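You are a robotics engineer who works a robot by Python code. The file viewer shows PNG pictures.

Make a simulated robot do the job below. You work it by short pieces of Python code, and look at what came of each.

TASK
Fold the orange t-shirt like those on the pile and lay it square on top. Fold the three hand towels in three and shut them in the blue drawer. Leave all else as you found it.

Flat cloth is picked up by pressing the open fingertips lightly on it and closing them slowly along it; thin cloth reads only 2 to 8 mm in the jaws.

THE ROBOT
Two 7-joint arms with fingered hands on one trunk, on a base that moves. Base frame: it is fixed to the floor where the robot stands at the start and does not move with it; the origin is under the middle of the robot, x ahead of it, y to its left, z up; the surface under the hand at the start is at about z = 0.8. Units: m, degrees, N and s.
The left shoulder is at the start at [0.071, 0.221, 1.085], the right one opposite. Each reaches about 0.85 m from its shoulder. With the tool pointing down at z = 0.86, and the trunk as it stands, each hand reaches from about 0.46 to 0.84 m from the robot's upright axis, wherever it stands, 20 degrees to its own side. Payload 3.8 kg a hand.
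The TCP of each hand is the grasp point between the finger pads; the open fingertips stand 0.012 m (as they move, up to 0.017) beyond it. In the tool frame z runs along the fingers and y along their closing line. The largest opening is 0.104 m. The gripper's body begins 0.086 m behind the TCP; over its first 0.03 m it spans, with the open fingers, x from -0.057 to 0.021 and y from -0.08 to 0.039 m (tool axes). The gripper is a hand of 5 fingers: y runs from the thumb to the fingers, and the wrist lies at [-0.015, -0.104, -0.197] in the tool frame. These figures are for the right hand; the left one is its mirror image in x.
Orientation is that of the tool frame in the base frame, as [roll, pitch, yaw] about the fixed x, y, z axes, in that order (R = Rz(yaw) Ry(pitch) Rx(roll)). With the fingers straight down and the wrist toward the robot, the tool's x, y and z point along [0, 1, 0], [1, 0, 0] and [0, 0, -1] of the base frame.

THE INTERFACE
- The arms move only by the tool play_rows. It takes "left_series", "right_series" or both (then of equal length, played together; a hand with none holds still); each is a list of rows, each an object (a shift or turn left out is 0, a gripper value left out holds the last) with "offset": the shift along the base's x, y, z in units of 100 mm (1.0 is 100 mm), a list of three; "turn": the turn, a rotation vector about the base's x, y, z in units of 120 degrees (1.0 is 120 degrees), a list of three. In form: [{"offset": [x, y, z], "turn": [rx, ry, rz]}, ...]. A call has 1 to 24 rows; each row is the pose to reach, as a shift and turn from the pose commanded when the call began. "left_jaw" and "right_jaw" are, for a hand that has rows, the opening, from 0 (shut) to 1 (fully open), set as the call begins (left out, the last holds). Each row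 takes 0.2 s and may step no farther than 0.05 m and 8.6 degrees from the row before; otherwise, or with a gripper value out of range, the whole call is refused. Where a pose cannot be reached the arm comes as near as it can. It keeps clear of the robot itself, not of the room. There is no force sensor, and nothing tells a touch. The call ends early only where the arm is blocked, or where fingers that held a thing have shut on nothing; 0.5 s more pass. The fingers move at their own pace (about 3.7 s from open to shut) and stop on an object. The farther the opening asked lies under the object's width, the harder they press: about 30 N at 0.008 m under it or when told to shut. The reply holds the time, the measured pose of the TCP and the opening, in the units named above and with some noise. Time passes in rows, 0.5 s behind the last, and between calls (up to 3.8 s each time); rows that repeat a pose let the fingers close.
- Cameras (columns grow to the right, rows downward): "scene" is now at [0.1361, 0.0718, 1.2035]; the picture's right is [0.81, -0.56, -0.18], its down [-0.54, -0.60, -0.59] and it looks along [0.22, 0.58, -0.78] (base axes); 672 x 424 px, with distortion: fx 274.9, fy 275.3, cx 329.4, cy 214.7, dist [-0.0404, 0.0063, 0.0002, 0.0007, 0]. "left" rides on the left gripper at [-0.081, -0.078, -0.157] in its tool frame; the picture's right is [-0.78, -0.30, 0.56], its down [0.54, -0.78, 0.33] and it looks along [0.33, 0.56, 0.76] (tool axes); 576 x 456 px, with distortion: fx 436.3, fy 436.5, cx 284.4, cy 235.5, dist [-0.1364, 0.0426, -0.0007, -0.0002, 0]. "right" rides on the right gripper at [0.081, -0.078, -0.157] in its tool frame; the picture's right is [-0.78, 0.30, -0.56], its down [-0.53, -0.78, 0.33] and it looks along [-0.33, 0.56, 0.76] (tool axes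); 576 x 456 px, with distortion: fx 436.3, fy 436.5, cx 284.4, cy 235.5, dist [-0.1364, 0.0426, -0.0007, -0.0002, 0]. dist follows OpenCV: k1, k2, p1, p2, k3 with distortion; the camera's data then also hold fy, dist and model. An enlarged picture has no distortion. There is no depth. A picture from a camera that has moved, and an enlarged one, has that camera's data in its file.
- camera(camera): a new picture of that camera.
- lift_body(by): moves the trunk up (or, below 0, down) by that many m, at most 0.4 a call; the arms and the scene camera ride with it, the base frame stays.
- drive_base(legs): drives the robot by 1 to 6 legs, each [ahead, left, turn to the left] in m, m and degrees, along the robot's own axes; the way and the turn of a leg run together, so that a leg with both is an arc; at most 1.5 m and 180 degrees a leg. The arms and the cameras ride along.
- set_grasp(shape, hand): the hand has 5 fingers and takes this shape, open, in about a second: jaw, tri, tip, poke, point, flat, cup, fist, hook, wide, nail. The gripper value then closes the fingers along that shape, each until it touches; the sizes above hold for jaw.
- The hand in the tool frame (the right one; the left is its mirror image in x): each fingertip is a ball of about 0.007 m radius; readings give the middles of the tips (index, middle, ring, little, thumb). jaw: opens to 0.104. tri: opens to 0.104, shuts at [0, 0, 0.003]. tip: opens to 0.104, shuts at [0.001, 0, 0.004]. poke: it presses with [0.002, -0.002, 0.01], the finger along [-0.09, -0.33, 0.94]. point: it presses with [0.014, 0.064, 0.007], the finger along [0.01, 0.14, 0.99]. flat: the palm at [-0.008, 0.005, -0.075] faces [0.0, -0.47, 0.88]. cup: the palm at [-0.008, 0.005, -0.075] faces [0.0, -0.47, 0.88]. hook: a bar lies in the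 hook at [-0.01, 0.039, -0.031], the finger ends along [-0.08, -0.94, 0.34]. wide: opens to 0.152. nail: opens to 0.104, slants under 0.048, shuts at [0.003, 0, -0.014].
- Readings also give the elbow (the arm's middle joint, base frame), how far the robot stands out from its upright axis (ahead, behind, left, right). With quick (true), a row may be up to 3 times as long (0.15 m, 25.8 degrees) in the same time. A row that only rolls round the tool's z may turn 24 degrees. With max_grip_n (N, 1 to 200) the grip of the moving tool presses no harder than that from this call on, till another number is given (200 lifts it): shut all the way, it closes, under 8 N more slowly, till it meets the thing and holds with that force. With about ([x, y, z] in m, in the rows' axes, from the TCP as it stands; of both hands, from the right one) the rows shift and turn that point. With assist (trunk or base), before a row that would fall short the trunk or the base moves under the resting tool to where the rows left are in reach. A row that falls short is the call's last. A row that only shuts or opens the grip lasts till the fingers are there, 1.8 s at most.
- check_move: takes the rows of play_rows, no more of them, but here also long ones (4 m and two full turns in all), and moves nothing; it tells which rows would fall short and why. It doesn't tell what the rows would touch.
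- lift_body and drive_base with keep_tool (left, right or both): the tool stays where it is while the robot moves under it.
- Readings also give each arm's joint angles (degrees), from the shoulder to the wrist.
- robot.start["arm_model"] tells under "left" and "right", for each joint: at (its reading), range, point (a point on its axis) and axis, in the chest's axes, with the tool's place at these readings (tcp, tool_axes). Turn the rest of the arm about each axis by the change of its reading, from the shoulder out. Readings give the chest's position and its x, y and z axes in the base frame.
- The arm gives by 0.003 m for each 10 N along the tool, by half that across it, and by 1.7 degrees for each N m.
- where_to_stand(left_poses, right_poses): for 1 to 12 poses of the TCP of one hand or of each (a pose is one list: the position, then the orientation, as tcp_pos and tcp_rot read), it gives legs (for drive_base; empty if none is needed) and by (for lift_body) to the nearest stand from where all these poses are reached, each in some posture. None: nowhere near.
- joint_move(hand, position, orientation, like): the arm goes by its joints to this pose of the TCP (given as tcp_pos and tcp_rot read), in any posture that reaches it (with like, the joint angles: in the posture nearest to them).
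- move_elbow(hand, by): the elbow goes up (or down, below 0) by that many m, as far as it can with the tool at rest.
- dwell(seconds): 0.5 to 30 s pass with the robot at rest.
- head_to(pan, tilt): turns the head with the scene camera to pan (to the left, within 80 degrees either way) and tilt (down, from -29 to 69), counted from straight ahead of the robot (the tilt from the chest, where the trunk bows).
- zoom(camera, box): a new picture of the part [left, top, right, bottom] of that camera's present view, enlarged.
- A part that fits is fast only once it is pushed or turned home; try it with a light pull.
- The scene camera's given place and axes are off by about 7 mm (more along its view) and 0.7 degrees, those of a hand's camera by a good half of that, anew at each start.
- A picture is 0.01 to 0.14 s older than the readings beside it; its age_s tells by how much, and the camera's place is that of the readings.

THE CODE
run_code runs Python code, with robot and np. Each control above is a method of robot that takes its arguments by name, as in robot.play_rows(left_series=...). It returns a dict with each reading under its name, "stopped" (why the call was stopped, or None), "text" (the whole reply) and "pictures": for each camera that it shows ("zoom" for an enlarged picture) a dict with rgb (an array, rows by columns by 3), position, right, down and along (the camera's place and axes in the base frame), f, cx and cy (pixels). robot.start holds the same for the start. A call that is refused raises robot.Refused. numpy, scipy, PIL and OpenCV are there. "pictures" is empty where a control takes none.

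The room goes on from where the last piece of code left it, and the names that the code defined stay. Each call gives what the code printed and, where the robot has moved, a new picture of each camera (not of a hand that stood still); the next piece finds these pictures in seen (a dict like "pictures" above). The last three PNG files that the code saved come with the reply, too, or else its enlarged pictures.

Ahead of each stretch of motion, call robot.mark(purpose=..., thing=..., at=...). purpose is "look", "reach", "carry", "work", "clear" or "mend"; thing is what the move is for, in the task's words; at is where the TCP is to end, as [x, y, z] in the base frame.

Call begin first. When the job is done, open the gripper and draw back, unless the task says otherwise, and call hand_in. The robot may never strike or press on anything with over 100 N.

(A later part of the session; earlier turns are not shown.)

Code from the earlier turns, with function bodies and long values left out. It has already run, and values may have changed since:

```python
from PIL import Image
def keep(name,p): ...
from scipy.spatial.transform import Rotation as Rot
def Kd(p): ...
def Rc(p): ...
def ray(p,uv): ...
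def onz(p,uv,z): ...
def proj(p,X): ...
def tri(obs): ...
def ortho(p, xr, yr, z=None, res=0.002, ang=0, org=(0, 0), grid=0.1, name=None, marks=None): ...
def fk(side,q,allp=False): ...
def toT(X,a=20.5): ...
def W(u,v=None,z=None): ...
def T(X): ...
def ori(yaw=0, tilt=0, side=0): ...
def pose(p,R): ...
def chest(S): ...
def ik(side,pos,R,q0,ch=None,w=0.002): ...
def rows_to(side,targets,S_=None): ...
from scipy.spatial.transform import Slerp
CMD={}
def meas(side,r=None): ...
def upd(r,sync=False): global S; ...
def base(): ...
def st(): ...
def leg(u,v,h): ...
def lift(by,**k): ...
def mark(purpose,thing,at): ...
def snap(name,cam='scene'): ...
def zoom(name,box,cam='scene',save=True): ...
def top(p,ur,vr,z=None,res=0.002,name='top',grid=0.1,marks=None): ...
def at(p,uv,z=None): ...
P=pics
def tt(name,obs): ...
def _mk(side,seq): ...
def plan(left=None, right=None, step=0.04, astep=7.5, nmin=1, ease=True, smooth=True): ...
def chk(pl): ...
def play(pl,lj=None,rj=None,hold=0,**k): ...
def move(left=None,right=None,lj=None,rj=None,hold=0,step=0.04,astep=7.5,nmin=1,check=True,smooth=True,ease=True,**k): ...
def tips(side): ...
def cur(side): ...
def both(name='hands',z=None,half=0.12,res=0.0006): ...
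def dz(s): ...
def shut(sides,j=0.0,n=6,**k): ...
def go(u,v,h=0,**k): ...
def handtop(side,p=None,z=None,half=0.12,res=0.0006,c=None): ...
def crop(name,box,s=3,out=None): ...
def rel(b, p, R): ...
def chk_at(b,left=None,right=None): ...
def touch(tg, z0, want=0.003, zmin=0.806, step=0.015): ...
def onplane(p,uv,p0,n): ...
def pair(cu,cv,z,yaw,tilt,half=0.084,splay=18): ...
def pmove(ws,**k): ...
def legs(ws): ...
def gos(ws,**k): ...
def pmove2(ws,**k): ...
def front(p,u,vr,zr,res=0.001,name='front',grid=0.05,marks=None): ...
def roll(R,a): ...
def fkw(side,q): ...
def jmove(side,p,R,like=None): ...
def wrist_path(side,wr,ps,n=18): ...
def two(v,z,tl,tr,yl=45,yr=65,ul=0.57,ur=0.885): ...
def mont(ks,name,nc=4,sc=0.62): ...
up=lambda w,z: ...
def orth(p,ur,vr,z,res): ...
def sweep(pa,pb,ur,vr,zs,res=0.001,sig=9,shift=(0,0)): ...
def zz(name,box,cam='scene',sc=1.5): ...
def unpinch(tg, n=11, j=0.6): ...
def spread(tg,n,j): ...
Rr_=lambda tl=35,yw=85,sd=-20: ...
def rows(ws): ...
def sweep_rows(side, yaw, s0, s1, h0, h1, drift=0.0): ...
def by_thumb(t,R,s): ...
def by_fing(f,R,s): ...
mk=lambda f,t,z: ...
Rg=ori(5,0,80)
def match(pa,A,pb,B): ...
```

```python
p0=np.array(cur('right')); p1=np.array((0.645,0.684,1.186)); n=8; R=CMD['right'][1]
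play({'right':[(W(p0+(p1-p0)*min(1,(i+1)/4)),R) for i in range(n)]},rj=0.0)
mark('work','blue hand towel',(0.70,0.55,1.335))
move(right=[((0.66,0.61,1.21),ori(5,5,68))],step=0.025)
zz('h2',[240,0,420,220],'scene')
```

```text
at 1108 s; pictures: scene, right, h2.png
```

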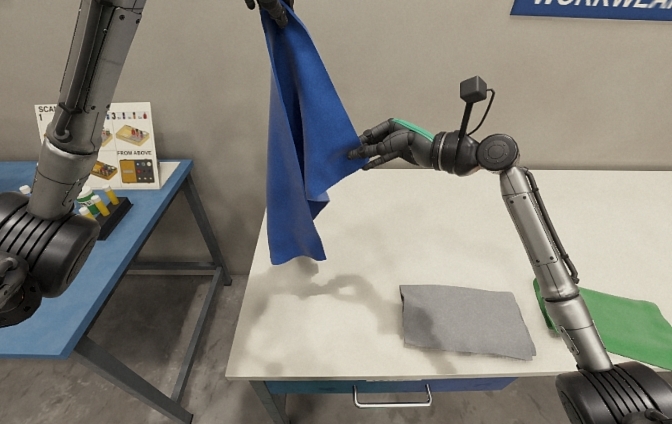

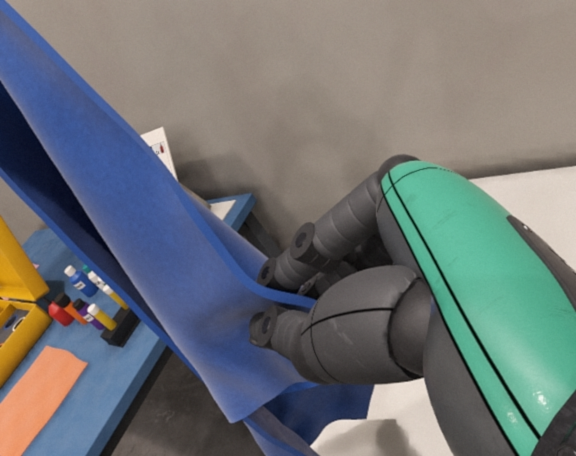

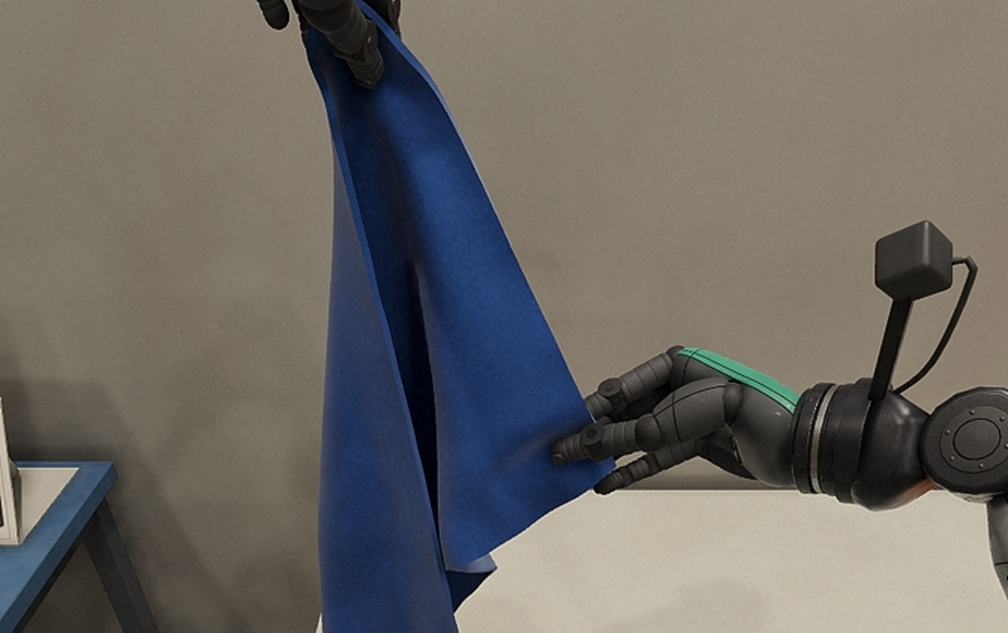

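```python
L=[((0.675,0.755,1.385),ori(-12,40)),((0.62,0.79,1.335),ori(-12,36))]
Rr=[((0.645,0.585,1.26),ori(8,20,36)),((0.62,0.56,1.335),ori(12,36,0))]
print(chk(plan(L,Rr,step=0.03))[:300]); move(left=L,right=Rr,step=0.03)
go(-0.01,0.675,0)
st(); p=zoom('s2',[200,0,480,400],'scene',True)
```

```text
every row is in reach
t 1117.7 base [-0.006  0.671 -0.1  ] trunk [-0.384, 0.072] chest [-0.035  0.672  1.314] pitch 0.8
  left [0.4767 0.8062 1.3354] cmd [0.4767 0.8062 1.3354] rot [143.9  -0.1  97.7] w 0.0 q [50.3, 37.0, -20.5, 132.8, 31.7, -87.6, 34.5] elb [0.21 1.06 1.18]
  right [0.4755 0.5781 1.3363] cmd [0.4755 0.5781 1.3363] rot [143.9  -0.1 122.1] w 0.0 q [59.9, 36.4, -33.7, 131.2, 28.4, -88.7, 44.1] elb [0.23 0.29 1.21]
at 1118 s; pictures: scene, right, left, s2.png
```

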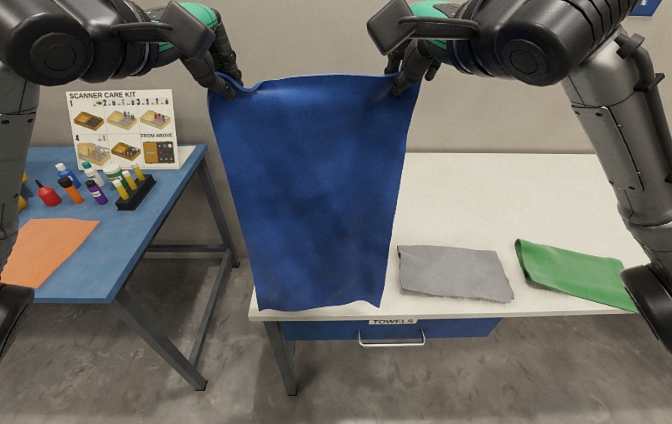

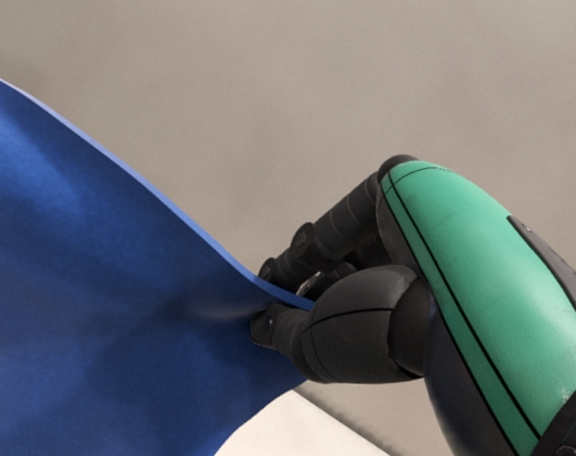

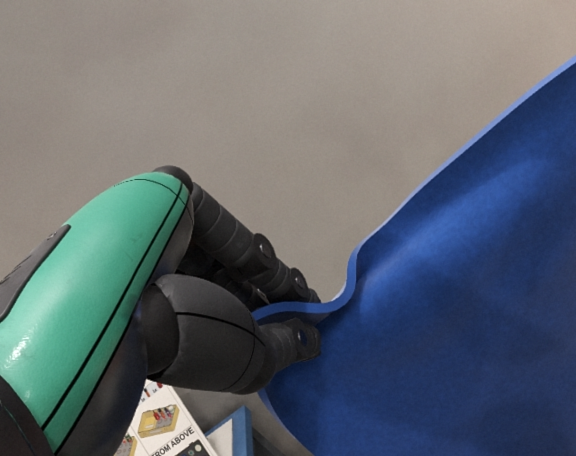

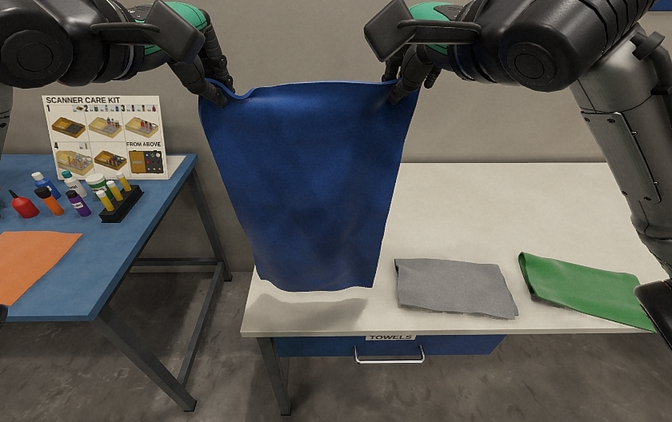

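```python
vL,vR=0.792,0.562
def rows(ws): return [((u,vL,z),ori(-13,tl)) for u,z,tl in ws],[((u,vR,z),ori(13,tl)) for u,z,tl in ws]
for w in ([(0.425,1.30,30),(0.415,1.21,25)],[(0.425,1.30,36),(0.42,1.21,34)]):
    L,Rr=rows(w); c=chk(plan(L,Rr,step=0.025)); print(c[:300])
```

```text
left hand would fall short: row 6, 7 (row 6: joint 4 at its end (1 is at the shoulder); short by 0.02 m and 1.0 degrees; the last pose is in reach with the trunk moved by -0.05 m; with assist the robot looks for a place from which the rows are in reach)
left hand would fall short: row 3, 4, 5, 6, 7 (row 3: joint 4 at its end (1 is at the shoulder); short by 0.006 m and 0.0 degrees; the last pose is in reach with the trunk moved by -0.15 m; with assist the robot looks for a place from which the rows are in reach) | right hand would fall short: row 4
at 1123 s; pictures: scene
```

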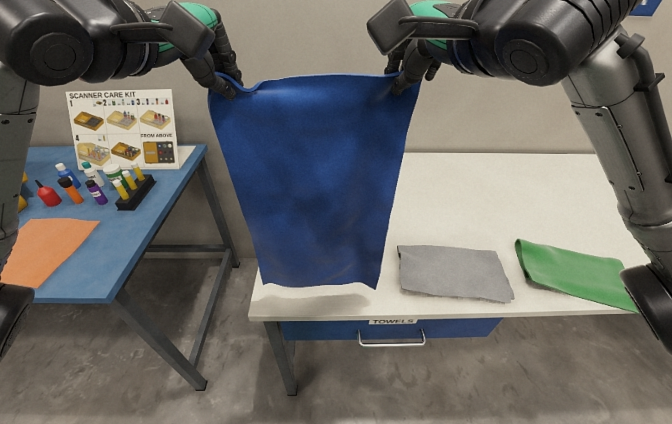

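```python
go(-0.062,0.675,0)
cl=cur('left'); print(cl)
L,Rr=rows([(0.42,1.30,28)]); move(left=L,right=Rr,step=0.02)
lift(-0.10)
st(); p=zoom('s2',[200,100,480,400],'scene',True)
```

```text
[0.41557836 0.81013969 1.3364    ]
t 1129.7 base [-0.07   0.676 -0.3  ] trunk [-0.284, 0.172] chest [-0.073  0.675  1.212] pitch 4.6
  left [0.4231 0.7907 1.1996] cmd [0.4231 0.7907 1.1996] rot [152.4   0.2  97.2] w 0.0 q [53.7, 29.5, -21.7, 132.2, 30.6, -97.9, 32.5] elb [0.18 1.03 1.06]
  right [0.4239 0.5624 1.1989] cmd [0.4239 0.5624 1.1989] rot [152.2  -0.2 123.1] w 0.0 q [55.9, 32.4, -25.0, 131.9, 32.1, -95.8, 35.9] elb [0.18 0.31 1.07]
at 1130 s; pictures: scene, right, left, s2.png
```

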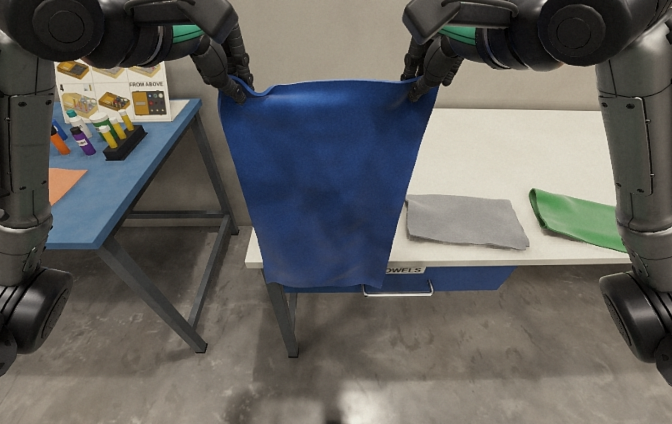

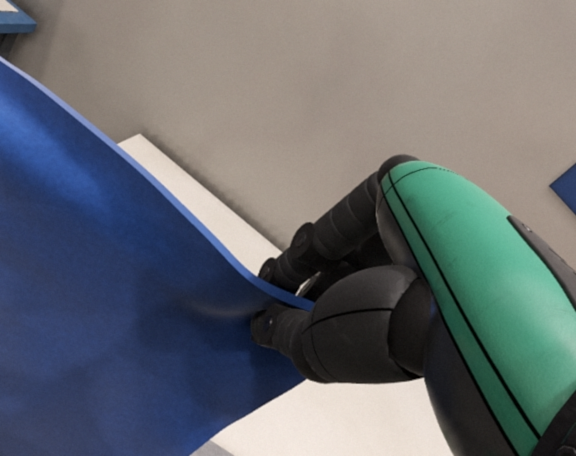

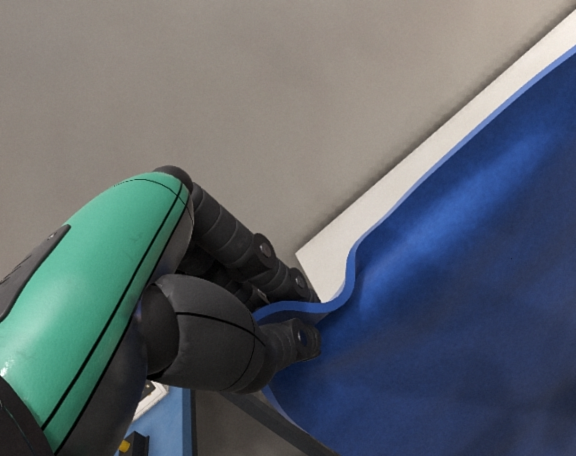

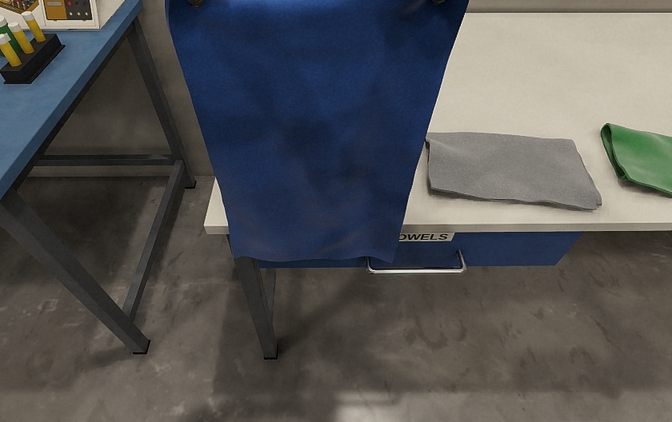

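```python
go(0.06,0.675,0)
L,Rr=rows([(0.625,1.15,28),(0.69,1.065,28),(0.738,0.985,28),(0.762,0.943,28)])
print(chk(plan(L,Rr,step=0.025))[:300]); move(left=L,right=Rr,step=0.025)
st(); p=zoom('s2',[220,140,460,360],'scene',True)
```

```text
every row is in reach
t 1138.1 base [0.064 0.675 0.4  ] trunk [-0.284, 0.173] chest [0.057 0.674 1.212] pitch 4.6
  left [0.7607 0.7907 0.9434] cmd [0.762 0.792 0.943] rot [151.9   0.   97.4] w 0.0 q [43.1, 20.3, -32.8, 81.2, 16.0, -42.5, 21.3] elb [0.29 0.98 1.01]
  right [0.7608 0.5626 0.9437] cmd [0.762 0.562 0.943] rot [152.   -0.1 123.3] w 0.0 q [45.4, 22.6, -37.3, 81.1, 16.3, -42.0, 25.9] elb [0.3  0.36 1.01]
at 1139 s; pictures: scene, right, left, s2.png
```

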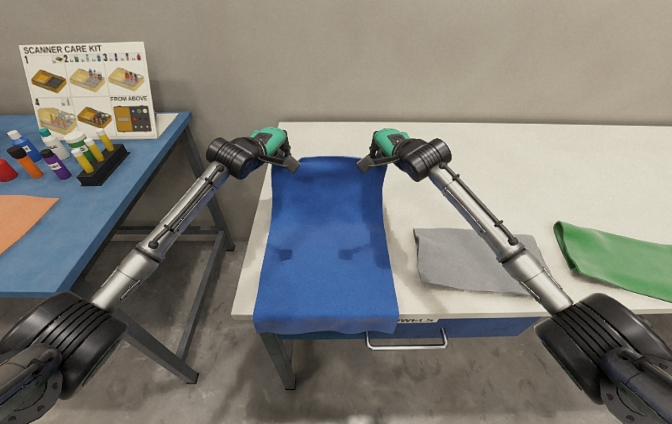

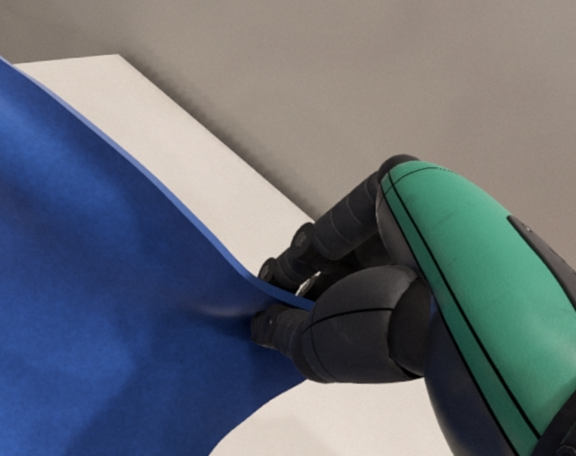

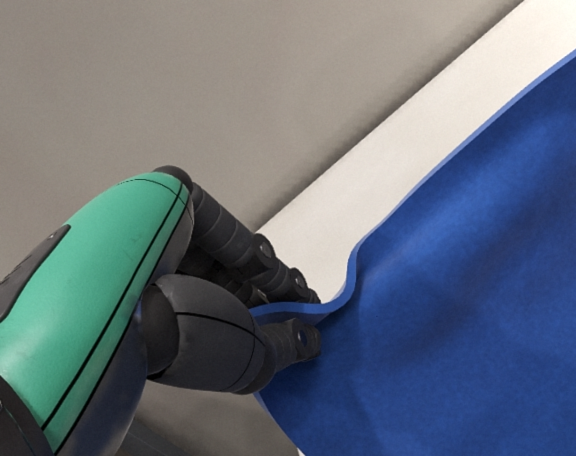

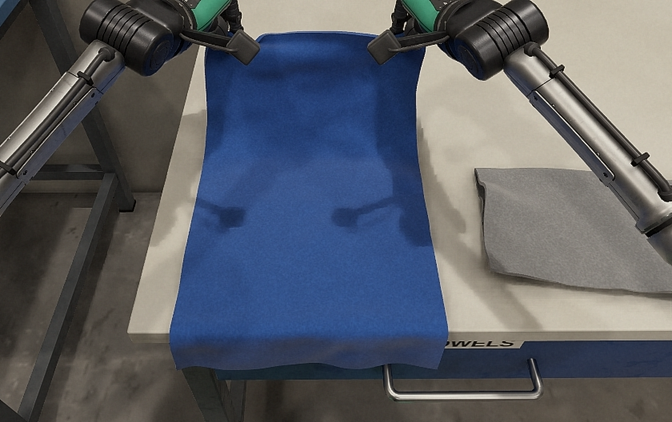

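```python
p=P['s2']; E=at(p,[(171,325),(447,325),(186,245),(433,245)],0.804); print(E.round(4))
print(np.round(onplane(p,[(176,369)],np.array([0,E[0,1],0]),np.array([0,1,0])),3),np.round(onplane(p,[(441,366)],np.array([0,E[1,1],0]),np.array([0,1,0])),3))
for u in (0.42,0.405,0.39): print(u,np.round(onplane(p,[(176,369),(441,366),(300,366)],np.array([u,0,0]),np.array([1,0,0])),3).tolist())
print(at(p,[(150,333),(480,333)],0.80).round(3))
zz('hem',[240,295,410,350],'scene')
```

```text
[[0.4261 0.8274 0.804 ]
 [0.4262 0.5343 0.804 ]
 [0.5248 0.8285 0.804 ]
 [0.5249 0.5339 0.804 ]]
[[0.4   0.827 0.751]] [[0.405 0.534 0.747]]
0.42 [[0.42, 0.842, 0.695], [0.42, 0.524, 0.705], [0.42, 0.692, 0.705]]
0.405 [[0.405, 0.831, 0.737], [0.405, 0.534, 0.746], [0.405, 0.691, 0.746]]
0.39 [[0.39, 0.821, 0.778], [0.39, 0.544, 0.787], [0.39, 0.69, 0.786]]
[[0.419 0.849 0.8  ]
 [0.419 0.5   0.8  ]]
at 1139 s; pictures: hem.png
```

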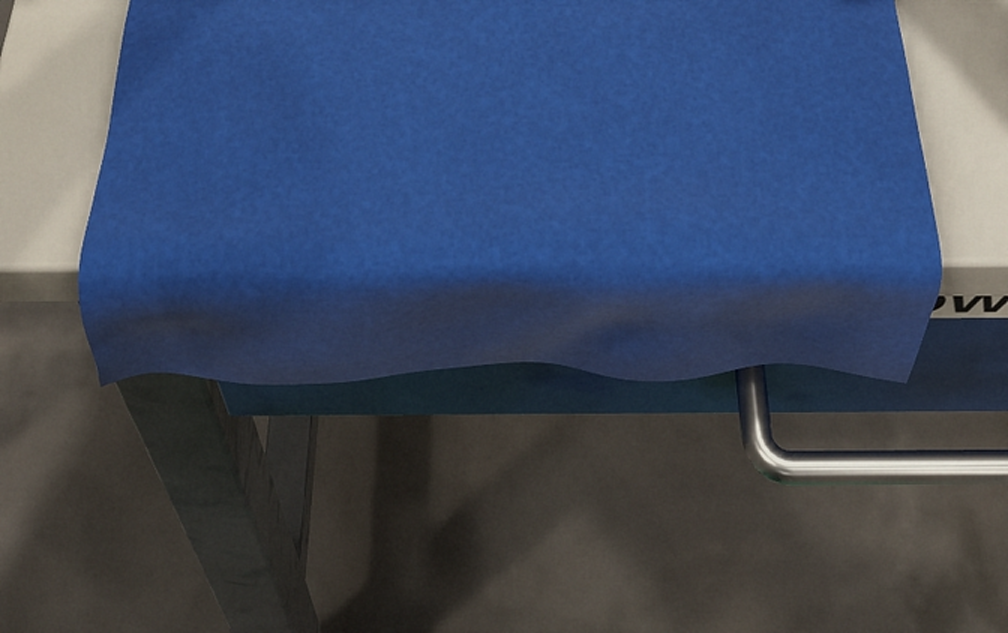

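```python
L,Rr=rows([(0.792,0.94,28)]); move(left=L,right=Rr,step=0.015)
p=zoom('s3',[220,140,460,360],'scene',False); Image.fromarray(p['rgb']).save('s3.png')
L,Rr=rows([(0.755,0.944,30),(0.718,0.927,34),(0.66,0.875,41),(0.629,0.843,45)])
print(chk(plan(L,Rr,step=0.02))[:300]); move(left=L,right=Rr,step=0.02)
st(); p=zoom('s2',[220,160,460,360],'scene',True)
top(P['s2'],(0.37,0.80),(0.48,0.88),z=0.808,res=0.0007,name='t',grid=0.05,marks=np.vstack([tips('left'),tips('right')]))
```

```text
every row is in reach
t 1142.8 base [0.064 0.675 0.4  ] trunk [-0.284, 0.173] chest [0.056 0.674 1.212] pitch 4.6
  left [0.6267 0.7922 0.8426] cmd [0.629 0.792 0.843] rot [135.1   0.1  97.2] w 0.0 q [1.9, 14.7, -18.1, 99.8, -19.2, -12.5, 32.7] elb [0.11 0.96 0.92]
  right [0.6275 0.5625 0.8436] cmd [0.629 0.562 0.843] rot [134.8   0.  123.1] w 0.0 q [2.3, 14.5, -19.2, 99.7, -25.6, -13.1, 38.9] elb [0.11 0.39 0.92]
at 1143 s; pictures: scene, right, left, s3.png, s2.png, t.png
```

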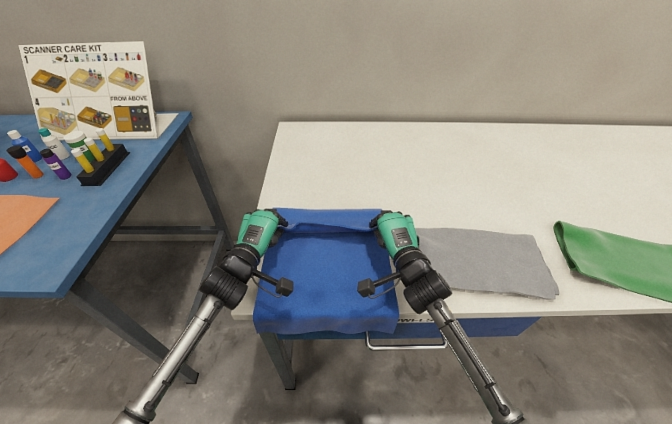

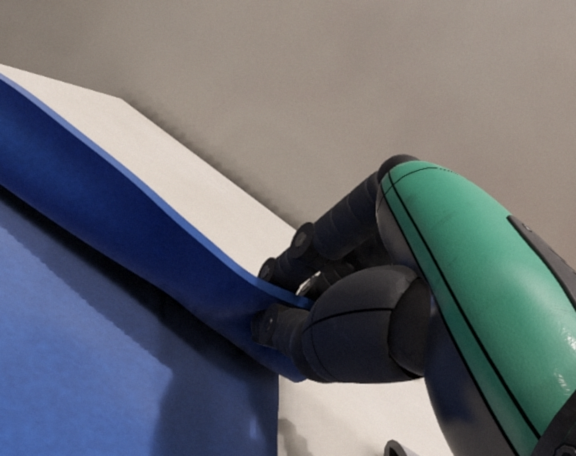

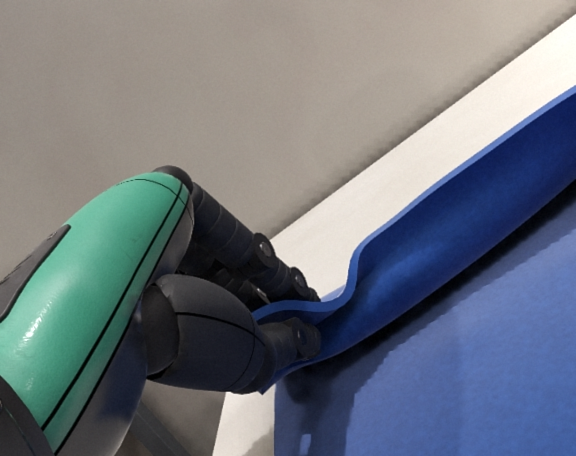

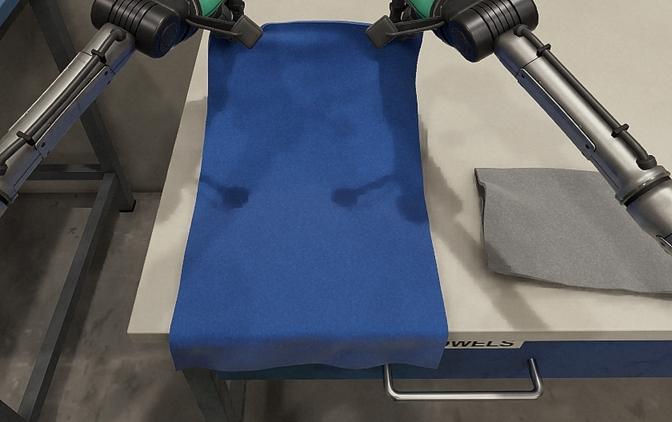

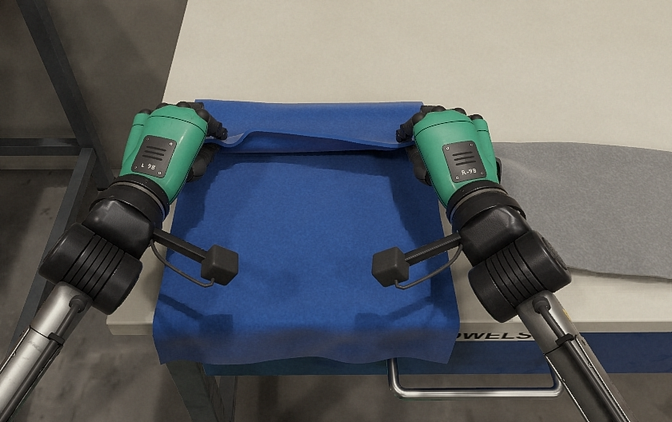

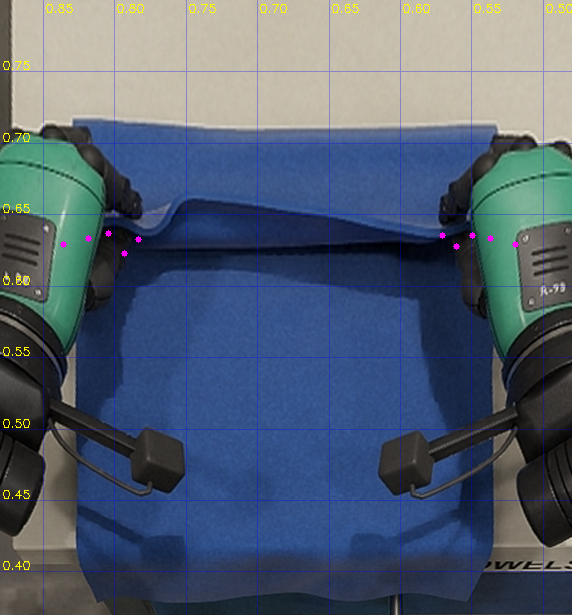

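```python
vL,vR=0.795,0.560
L,Rr=rows([(0.60,0.841,46)]); move(left=L,right=Rr,step=0.012)
p=zoom('s3',[220,160,460,360],'scene',True)
mark('clear','blue hand towel',(0.52,0.795,0.86))
shut(['left','right'],0.22,n=4)
L,Rr=rows([(0.565,0.838,44),(0.53,0.848,42)]); move(left=L,right=Rr,step=0.015)
st(); p=zoom('s2',[220,160,460,360],'scene',True)
top(P['s2'],(0.37,0.80),(0.48,0.88),z=0.808,res=0.0007,name='t',grid=0.05,marks=np.vstack([tips('left'),tips('right')]))
```

```text
t 1147.1 base [0.064 0.675 0.4  ] trunk [-0.284, 0.173] chest [0.056 0.674 1.212] pitch 4.6
  left [0.5285 0.7952 0.849 ] cmd [0.53  0.795 0.848] rot [138.   -0.1  97.2] w 0.0212 q [-16.8, 17.2, -15.7, 118.8, -21.0, -16.5, 31.0] elb [0.02 0.97 0.94]
  right [0.5282 0.5593 0.8483] cmd [0.53  0.56  0.848] rot [137.8   0.2 123. ] w 0.0234 q [-16.0, 18.5, -17.9, 118.6, -29.4, -17.9, 40.1] elb [0.02 0.37 0.94]
at 1147 s; pictures: scene, right, left, s3.png, s2.png, t.png
```

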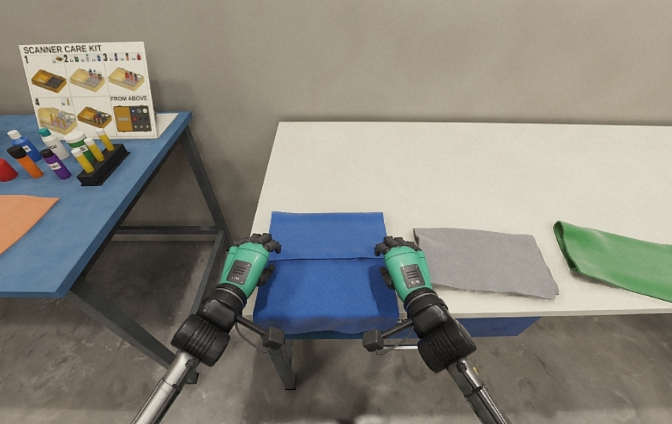

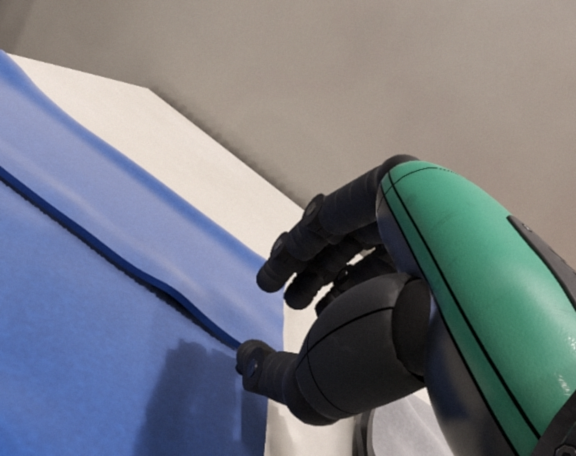

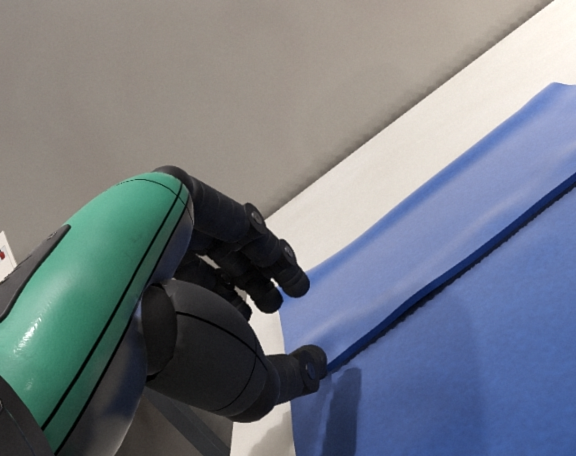

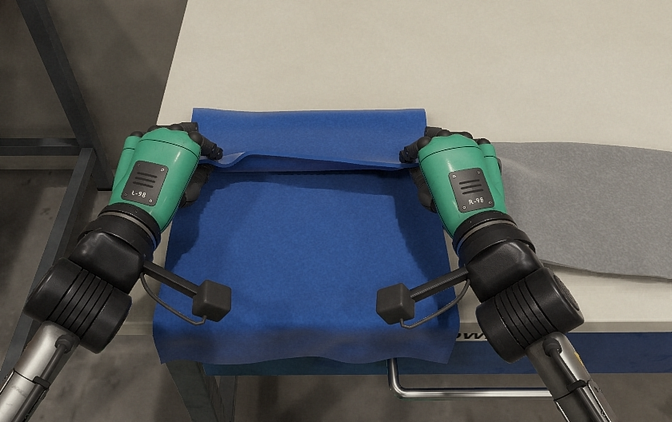

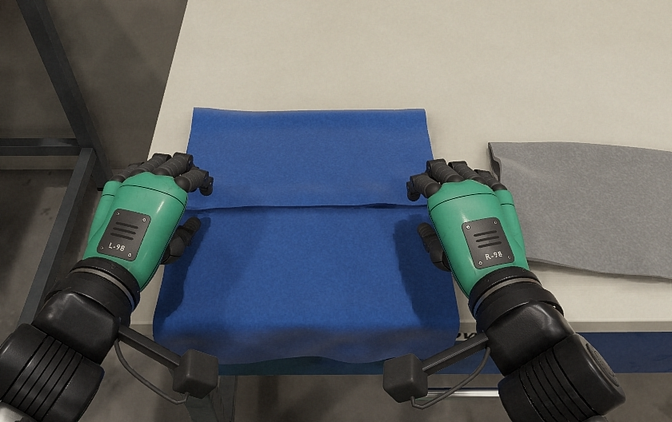

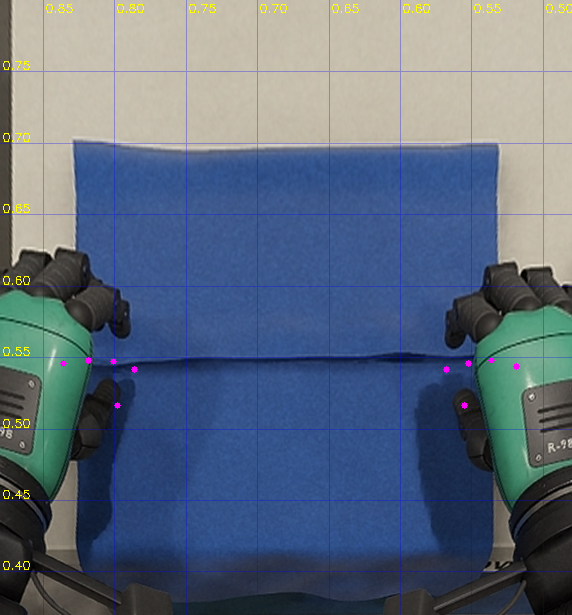

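```python
mark('work','blue hand towel',(0.64,0.79,0.825))
s=0.038
def both_thumb(ws,vl=0.79,vr=0.567,yaw=13):
    return [(by_thumb((u,vl,z),ori(-yaw,t),s),ori(-yaw,t)) for u,z,t in ws],[(by_thumb((u,vr,z+0.001),ori(yaw,t),s),ori(yaw,t)) for u,z,t in ws]
L,Rr=both_thumb([(0.565,0.84,34),(0.595,0.828,29),(0.60,0.8125,28)]); move(left=L,right=Rr,step=0.02); print(dz('left'),dz('right'))
L,Rr=both_thumb([(0.626,0.8125,28)]); move(left=L,right=Rr,step=0.01); print(dz('left'),dz('right'))
p=zoom('s2',[220,160,460,360],'scene',True); both(z=0.812,half=0.13,res=0.0005)
```

```text
0.0023311975284913133 0.0026311975284912803
0.0019311975284912464 0.0028311975284912583
at 1152 s; pictures: scene, right, left, s2.png, hands.png
```

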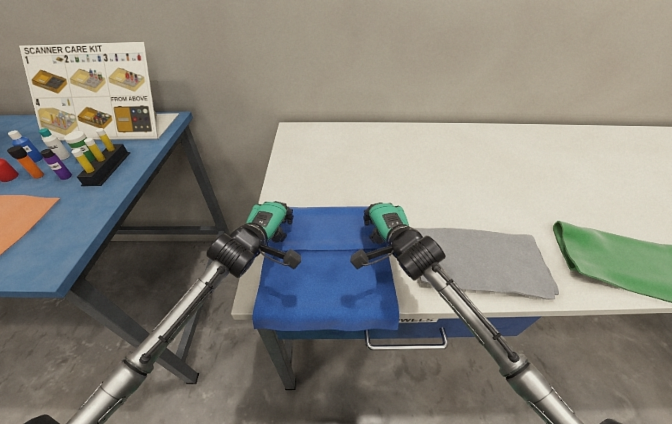

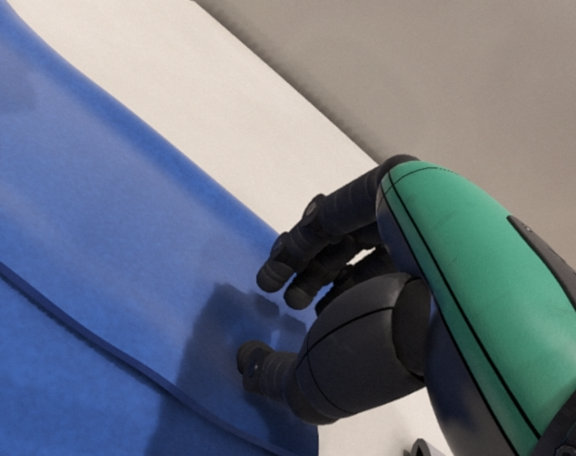

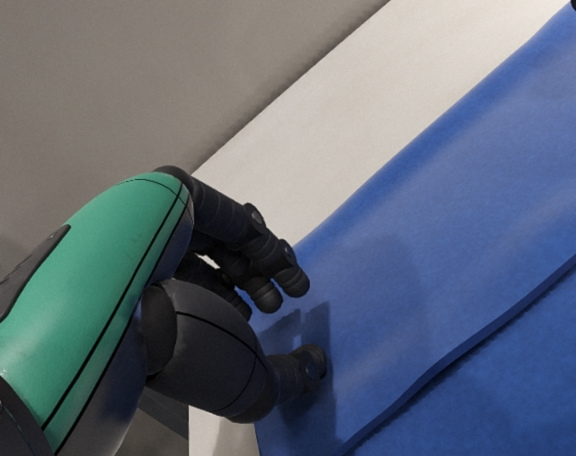

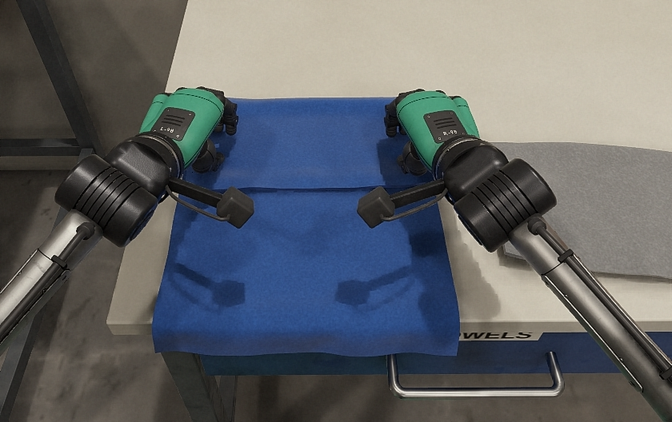

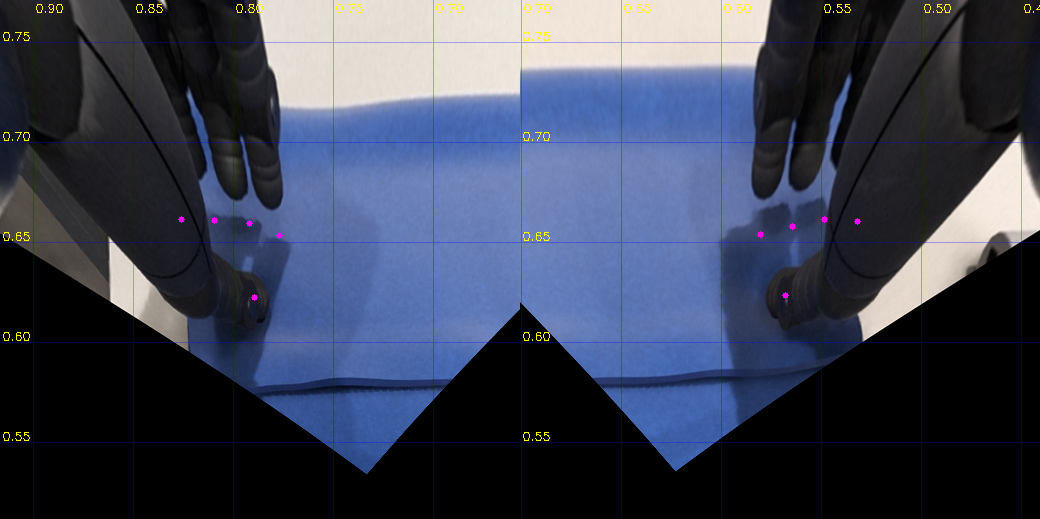

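```python
s=0.062
ap=[(0.60,0.84,30),(0.45,0.84,42),(0.37,0.82,50),(0.365,0.768,55),(0.41,0.768,55)]
L,Rr=both_thumb(ap,0.80,0.562)
vL,vR=0.797,0.565
L2,R2=rows([(0.42,0.81,55),(0.48,0.89,38),(0.58,0.94,12),(0.645,0.885,-8),(0.685,0.842,-20)])
print(chk(plan(L+L2,Rr+R2))[:500])
for b in (0.04,0.02): print(b,chk_at((b,0.675,0.4),L+L2,Rr+R2))
```

```text
every row is in reach
0.04 every row is in reach
0.02 right hand would fall short: row 24 (row 24: the arm is stretched; short by 0.004 m and 1.0 degrees; the last pose is in reach with the trunk moved by -0.15 m; with assist the robot looks for a place from which the rows are in reach)
at 1152 s; pictures: scene
```

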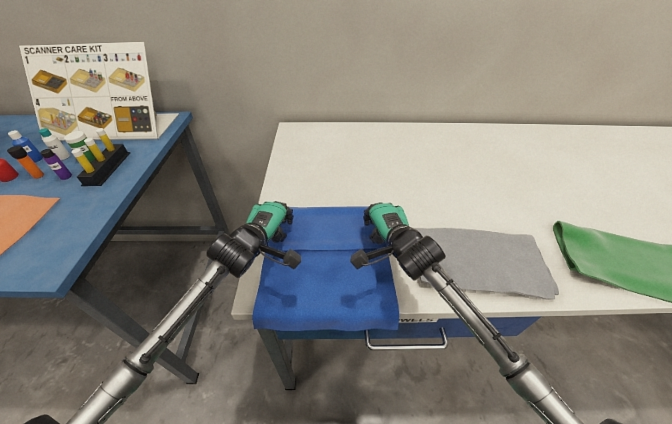

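```python
mark('reach','blue hand towel',(0.425,0.80,0.795))
ap=[(0.615,0.838,29),(0.50,0.845,36),(0.385,0.83,44),(0.362,0.772,48)]
L,Rr=both_thumb(ap,0.80,0.562)
move(left=L,right=Rr,lj=0.45,rj=0.45,step=0.035)
st(); print(np.round(tips('left'),3)[[0,4]],np.round(tips('right'),3)[[0,4]])
snap('l1','left'); snap('r1','right'); p=zoom('s2',[220,280,440,400],'scene',True)
```

```text
t 1155.2 base [0.064 0.675 0.4  ] trunk [-0.284, 0.173] chest [0.056 0.674 1.212] pitch 4.6
  left [0.3784 0.7961 0.7981] cmd [0.38   0.7958 0.797 ] rot [131.9  -0.2  97.1] w 0.0454 q [-48.1, -1.7, -5.3, 119.3, -32.9, 20.2, 24.7] elb [-0.12  0.88  1.01]
  right [0.3796 0.5659 0.799 ] cmd [0.38   0.5662 0.798 ] rot [131.9  -0.1 123.3] w 0.0461 q [-48.4, -6.9, -5.4, 119.1, -41.6, 21.6, 29.6] elb [-0.12  0.49  1.01]
[[0.4   0.785 0.818]
 [0.36  0.801 0.772]] [[0.401 0.577 0.819]
 [0.361 0.561 0.773]]
at 1155 s; pictures: scene, right, left, s2.png
```

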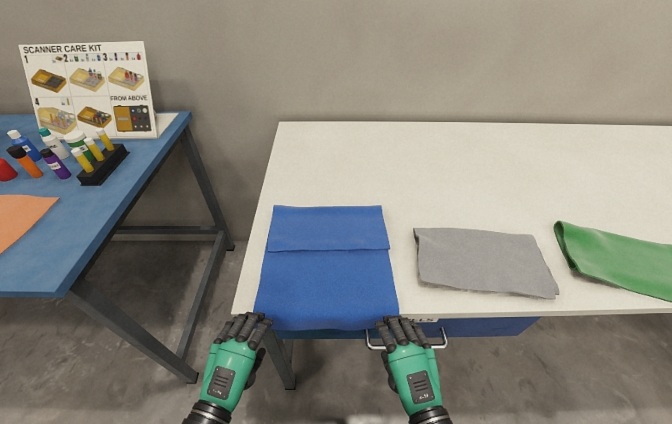

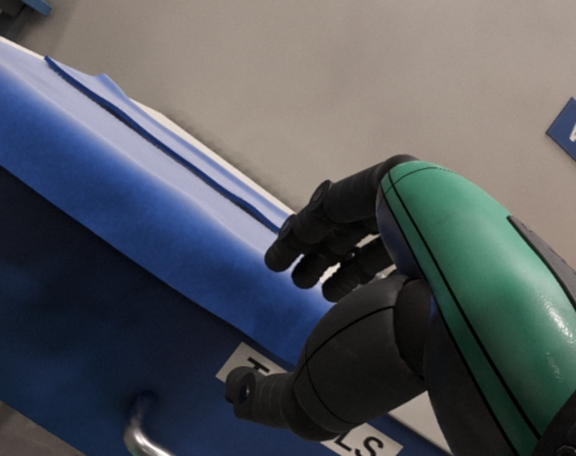

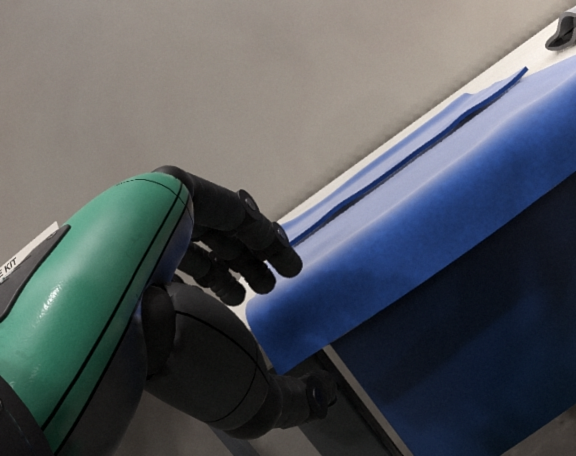

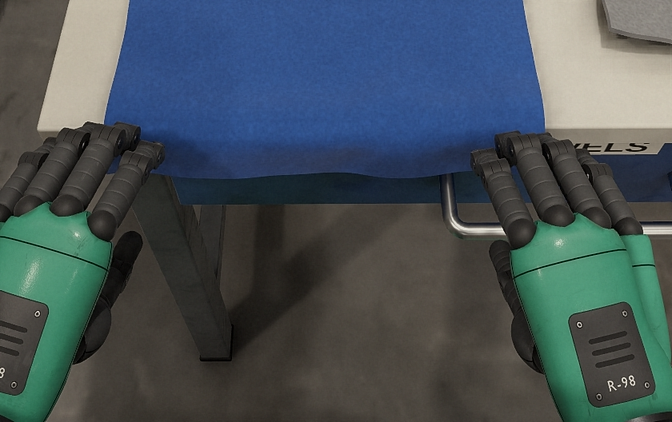

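```python
match(P['l1'],[(330,345),(400,295),(500,224)],P['s2'],[(120,176),(165,176),(230,177),(290,174),(335,172),(400,177),(480,173)])
match(P['r1'],[(260,345),(180,292),(90,232)],P['s2'],[(120,176),(165,176),(230,177),(290,174),(335,172),(400,177),(480,173),(545,173)])
for v in (0.82,0.826): print(np.round(onplane(P['l1'],[(280,375)],np.array([0,v,0]),np.array([0,1,0])),3))
print(at(P['s2'],[(60,131),(600,128)],0.80).round(3), np.round(onplane(P['s2'],[(60,137),(600,139)],np.array([0.42,0,0]),np.array([1,0,0])),3))
zz('lz',[200,220,440,440],'left')
```

```text
(330, 345) [0.401 0.794 0.767] [0.0001, 0.0001]
(400, 295) [0.4   0.751 0.768] [0.0002, 0.0002]
(500, 224) [0.403 0.691 0.767] [0.0001, 0.0001]
(260, 345) [0.4   0.561 0.776] [0.0, 0.0]
(180, 292) [0.399 0.608 0.775] [0.0002, 0.0002]
(90, 232) [0.4   0.659 0.773] [0.0, 0.0]
[[0.391 0.82  0.772]]
[[0.409 0.826 0.766]]
[[0.418 0.858 0.8  ]
 [0.421 0.496 0.8  ]] [[0.42  0.861 0.787]
 [0.42  0.492 0.784]]
at 1155 s; pictures: lz.png
```

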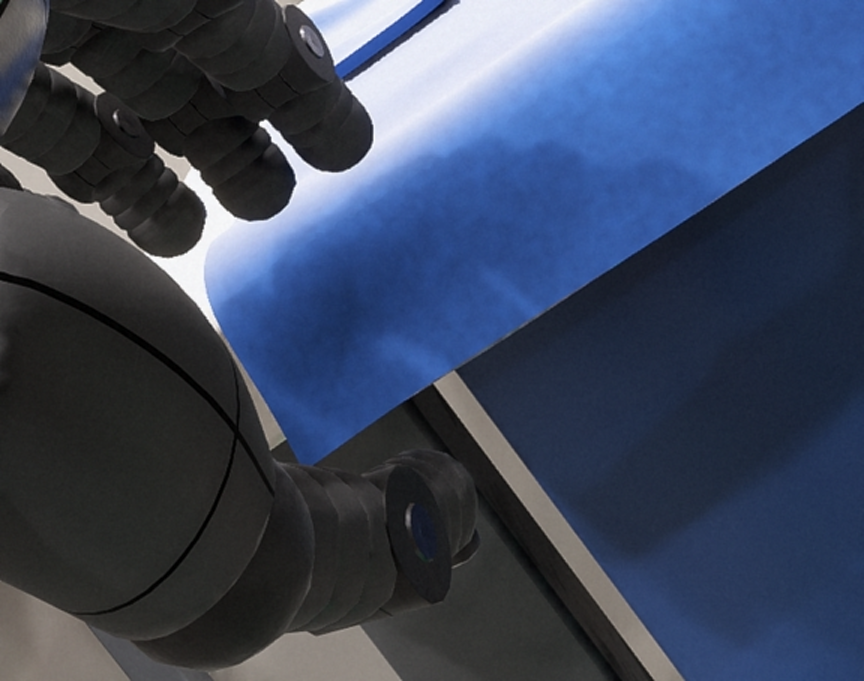

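```python
s=0.088
L,Rr=both_thumb([(0.365,0.755,50),(0.416,0.753,50)],0.797,0.565)
move(left=L,right=Rr,lj=0.7,rj=0.7,step=0.012)
print(np.round(tips('left'),3)[[0,4]],np.round(tips('right'),3)[[0,4]])
def close_path(t0,t1,s0,s1,R0_,R1_,n):
    sl=Slerp([0,1],Rot.from_matrix([R0_,R1_])); out=[]
    for i in range(1,n+1):
        a=i/n; R=sl(a).as_matrix(); out.append((W(by_thumb(np.array(t0)+(np.array(t1)-np.array(t0))*a,R,s0+(s1-s0)*a)),R))
    return out
pl={'left':close_path((0.416,0.797,0.753),(0.413,0.797,0.805),0.088,0.015,ori(-13,50),ori(-13,50),13),
    'right':close_path((0.416,0.565,0.754),(0.413,0.565,0.806),0.088,0.015,ori(13,50),ori(13,50),13)}
play(pl,lj=0.0,rj=0.0)
a=zoom('a',[190,220,430,410],'left',False); b=zoom('b',[146,220,386,410],'right',False); Image.fromarray(np.hstack([a['rgb'],b['rgb']])).save('tips.png')
```

```text
[[0.47  0.778 0.82 ]
 [0.414 0.798 0.752]] [[0.468 0.583 0.821]
 [0.415 0.565 0.754]]
at 1161 s; pictures: scene, right, left, tips.png
```

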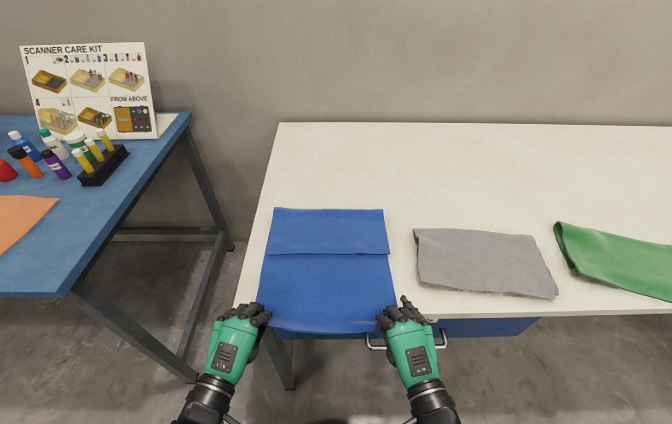

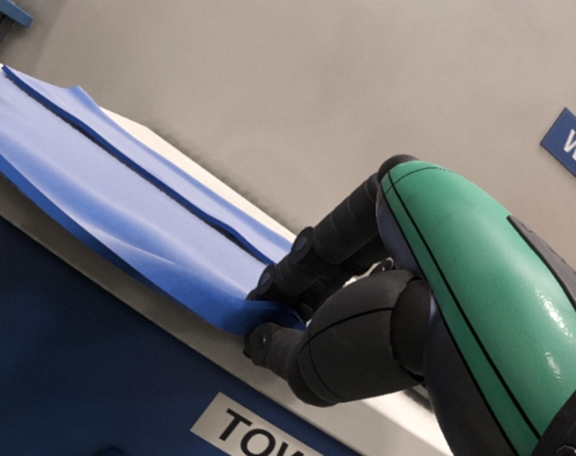

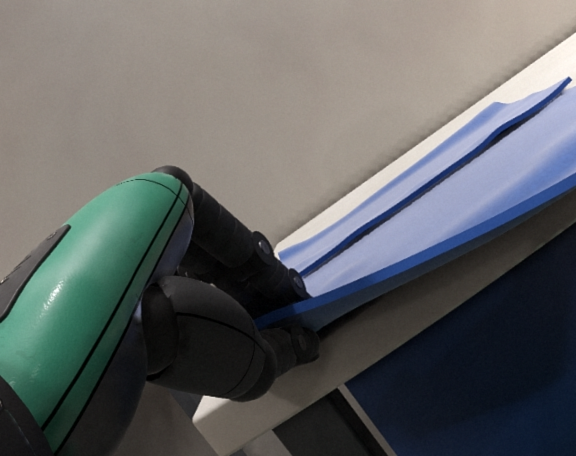

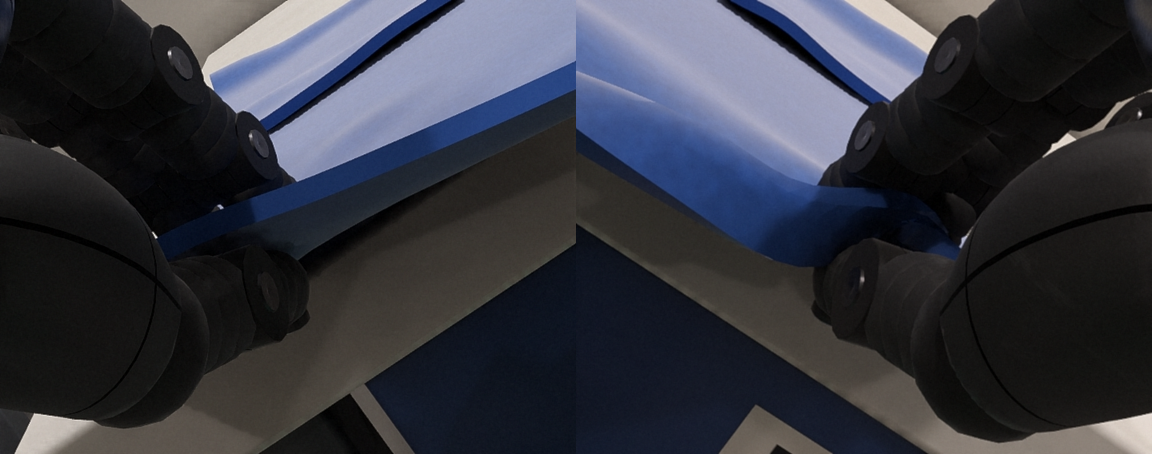

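```python
mark('work','blue hand towel',(0.68,0.797,0.842))
vL,vR=0.796,0.566
L,Rr=rows([(0.43,0.845,46),(0.475,0.90,36)]); move(left=L,right=Rr,step=0.02,astep=5)
st(); p=zoom('s2',[220,180,440,340],'scene',True); zz('rz',[100,180,400,430],'right')
```

```text
t 1162.2 base [0.064 0.675 0.4  ] trunk [-0.284, 0.173] chest [0.056 0.674 1.213] pitch 4.6
  left [0.4736 0.7957 0.9004] cmd [0.475 0.796 0.9  ] rot [144.1   0.   97.3] w 0.0 q [-24.4, 22.3, -15.4, 137.1, -14.1, -32.6, 26.1] elb [-0.01  1.    0.96]
  right [0.4746 0.5653 0.9004] cmd [0.475 0.566 0.9  ] rot [144.1  -0.2 123. ] w 0.0 q [-24.3, 17.5, -16.6, 136.6, -14.5, -32.9, 21.8] elb [-0.01  0.37  0.95]
at 1162 s; pictures: scene, right, left, s2.png, rz.png
```

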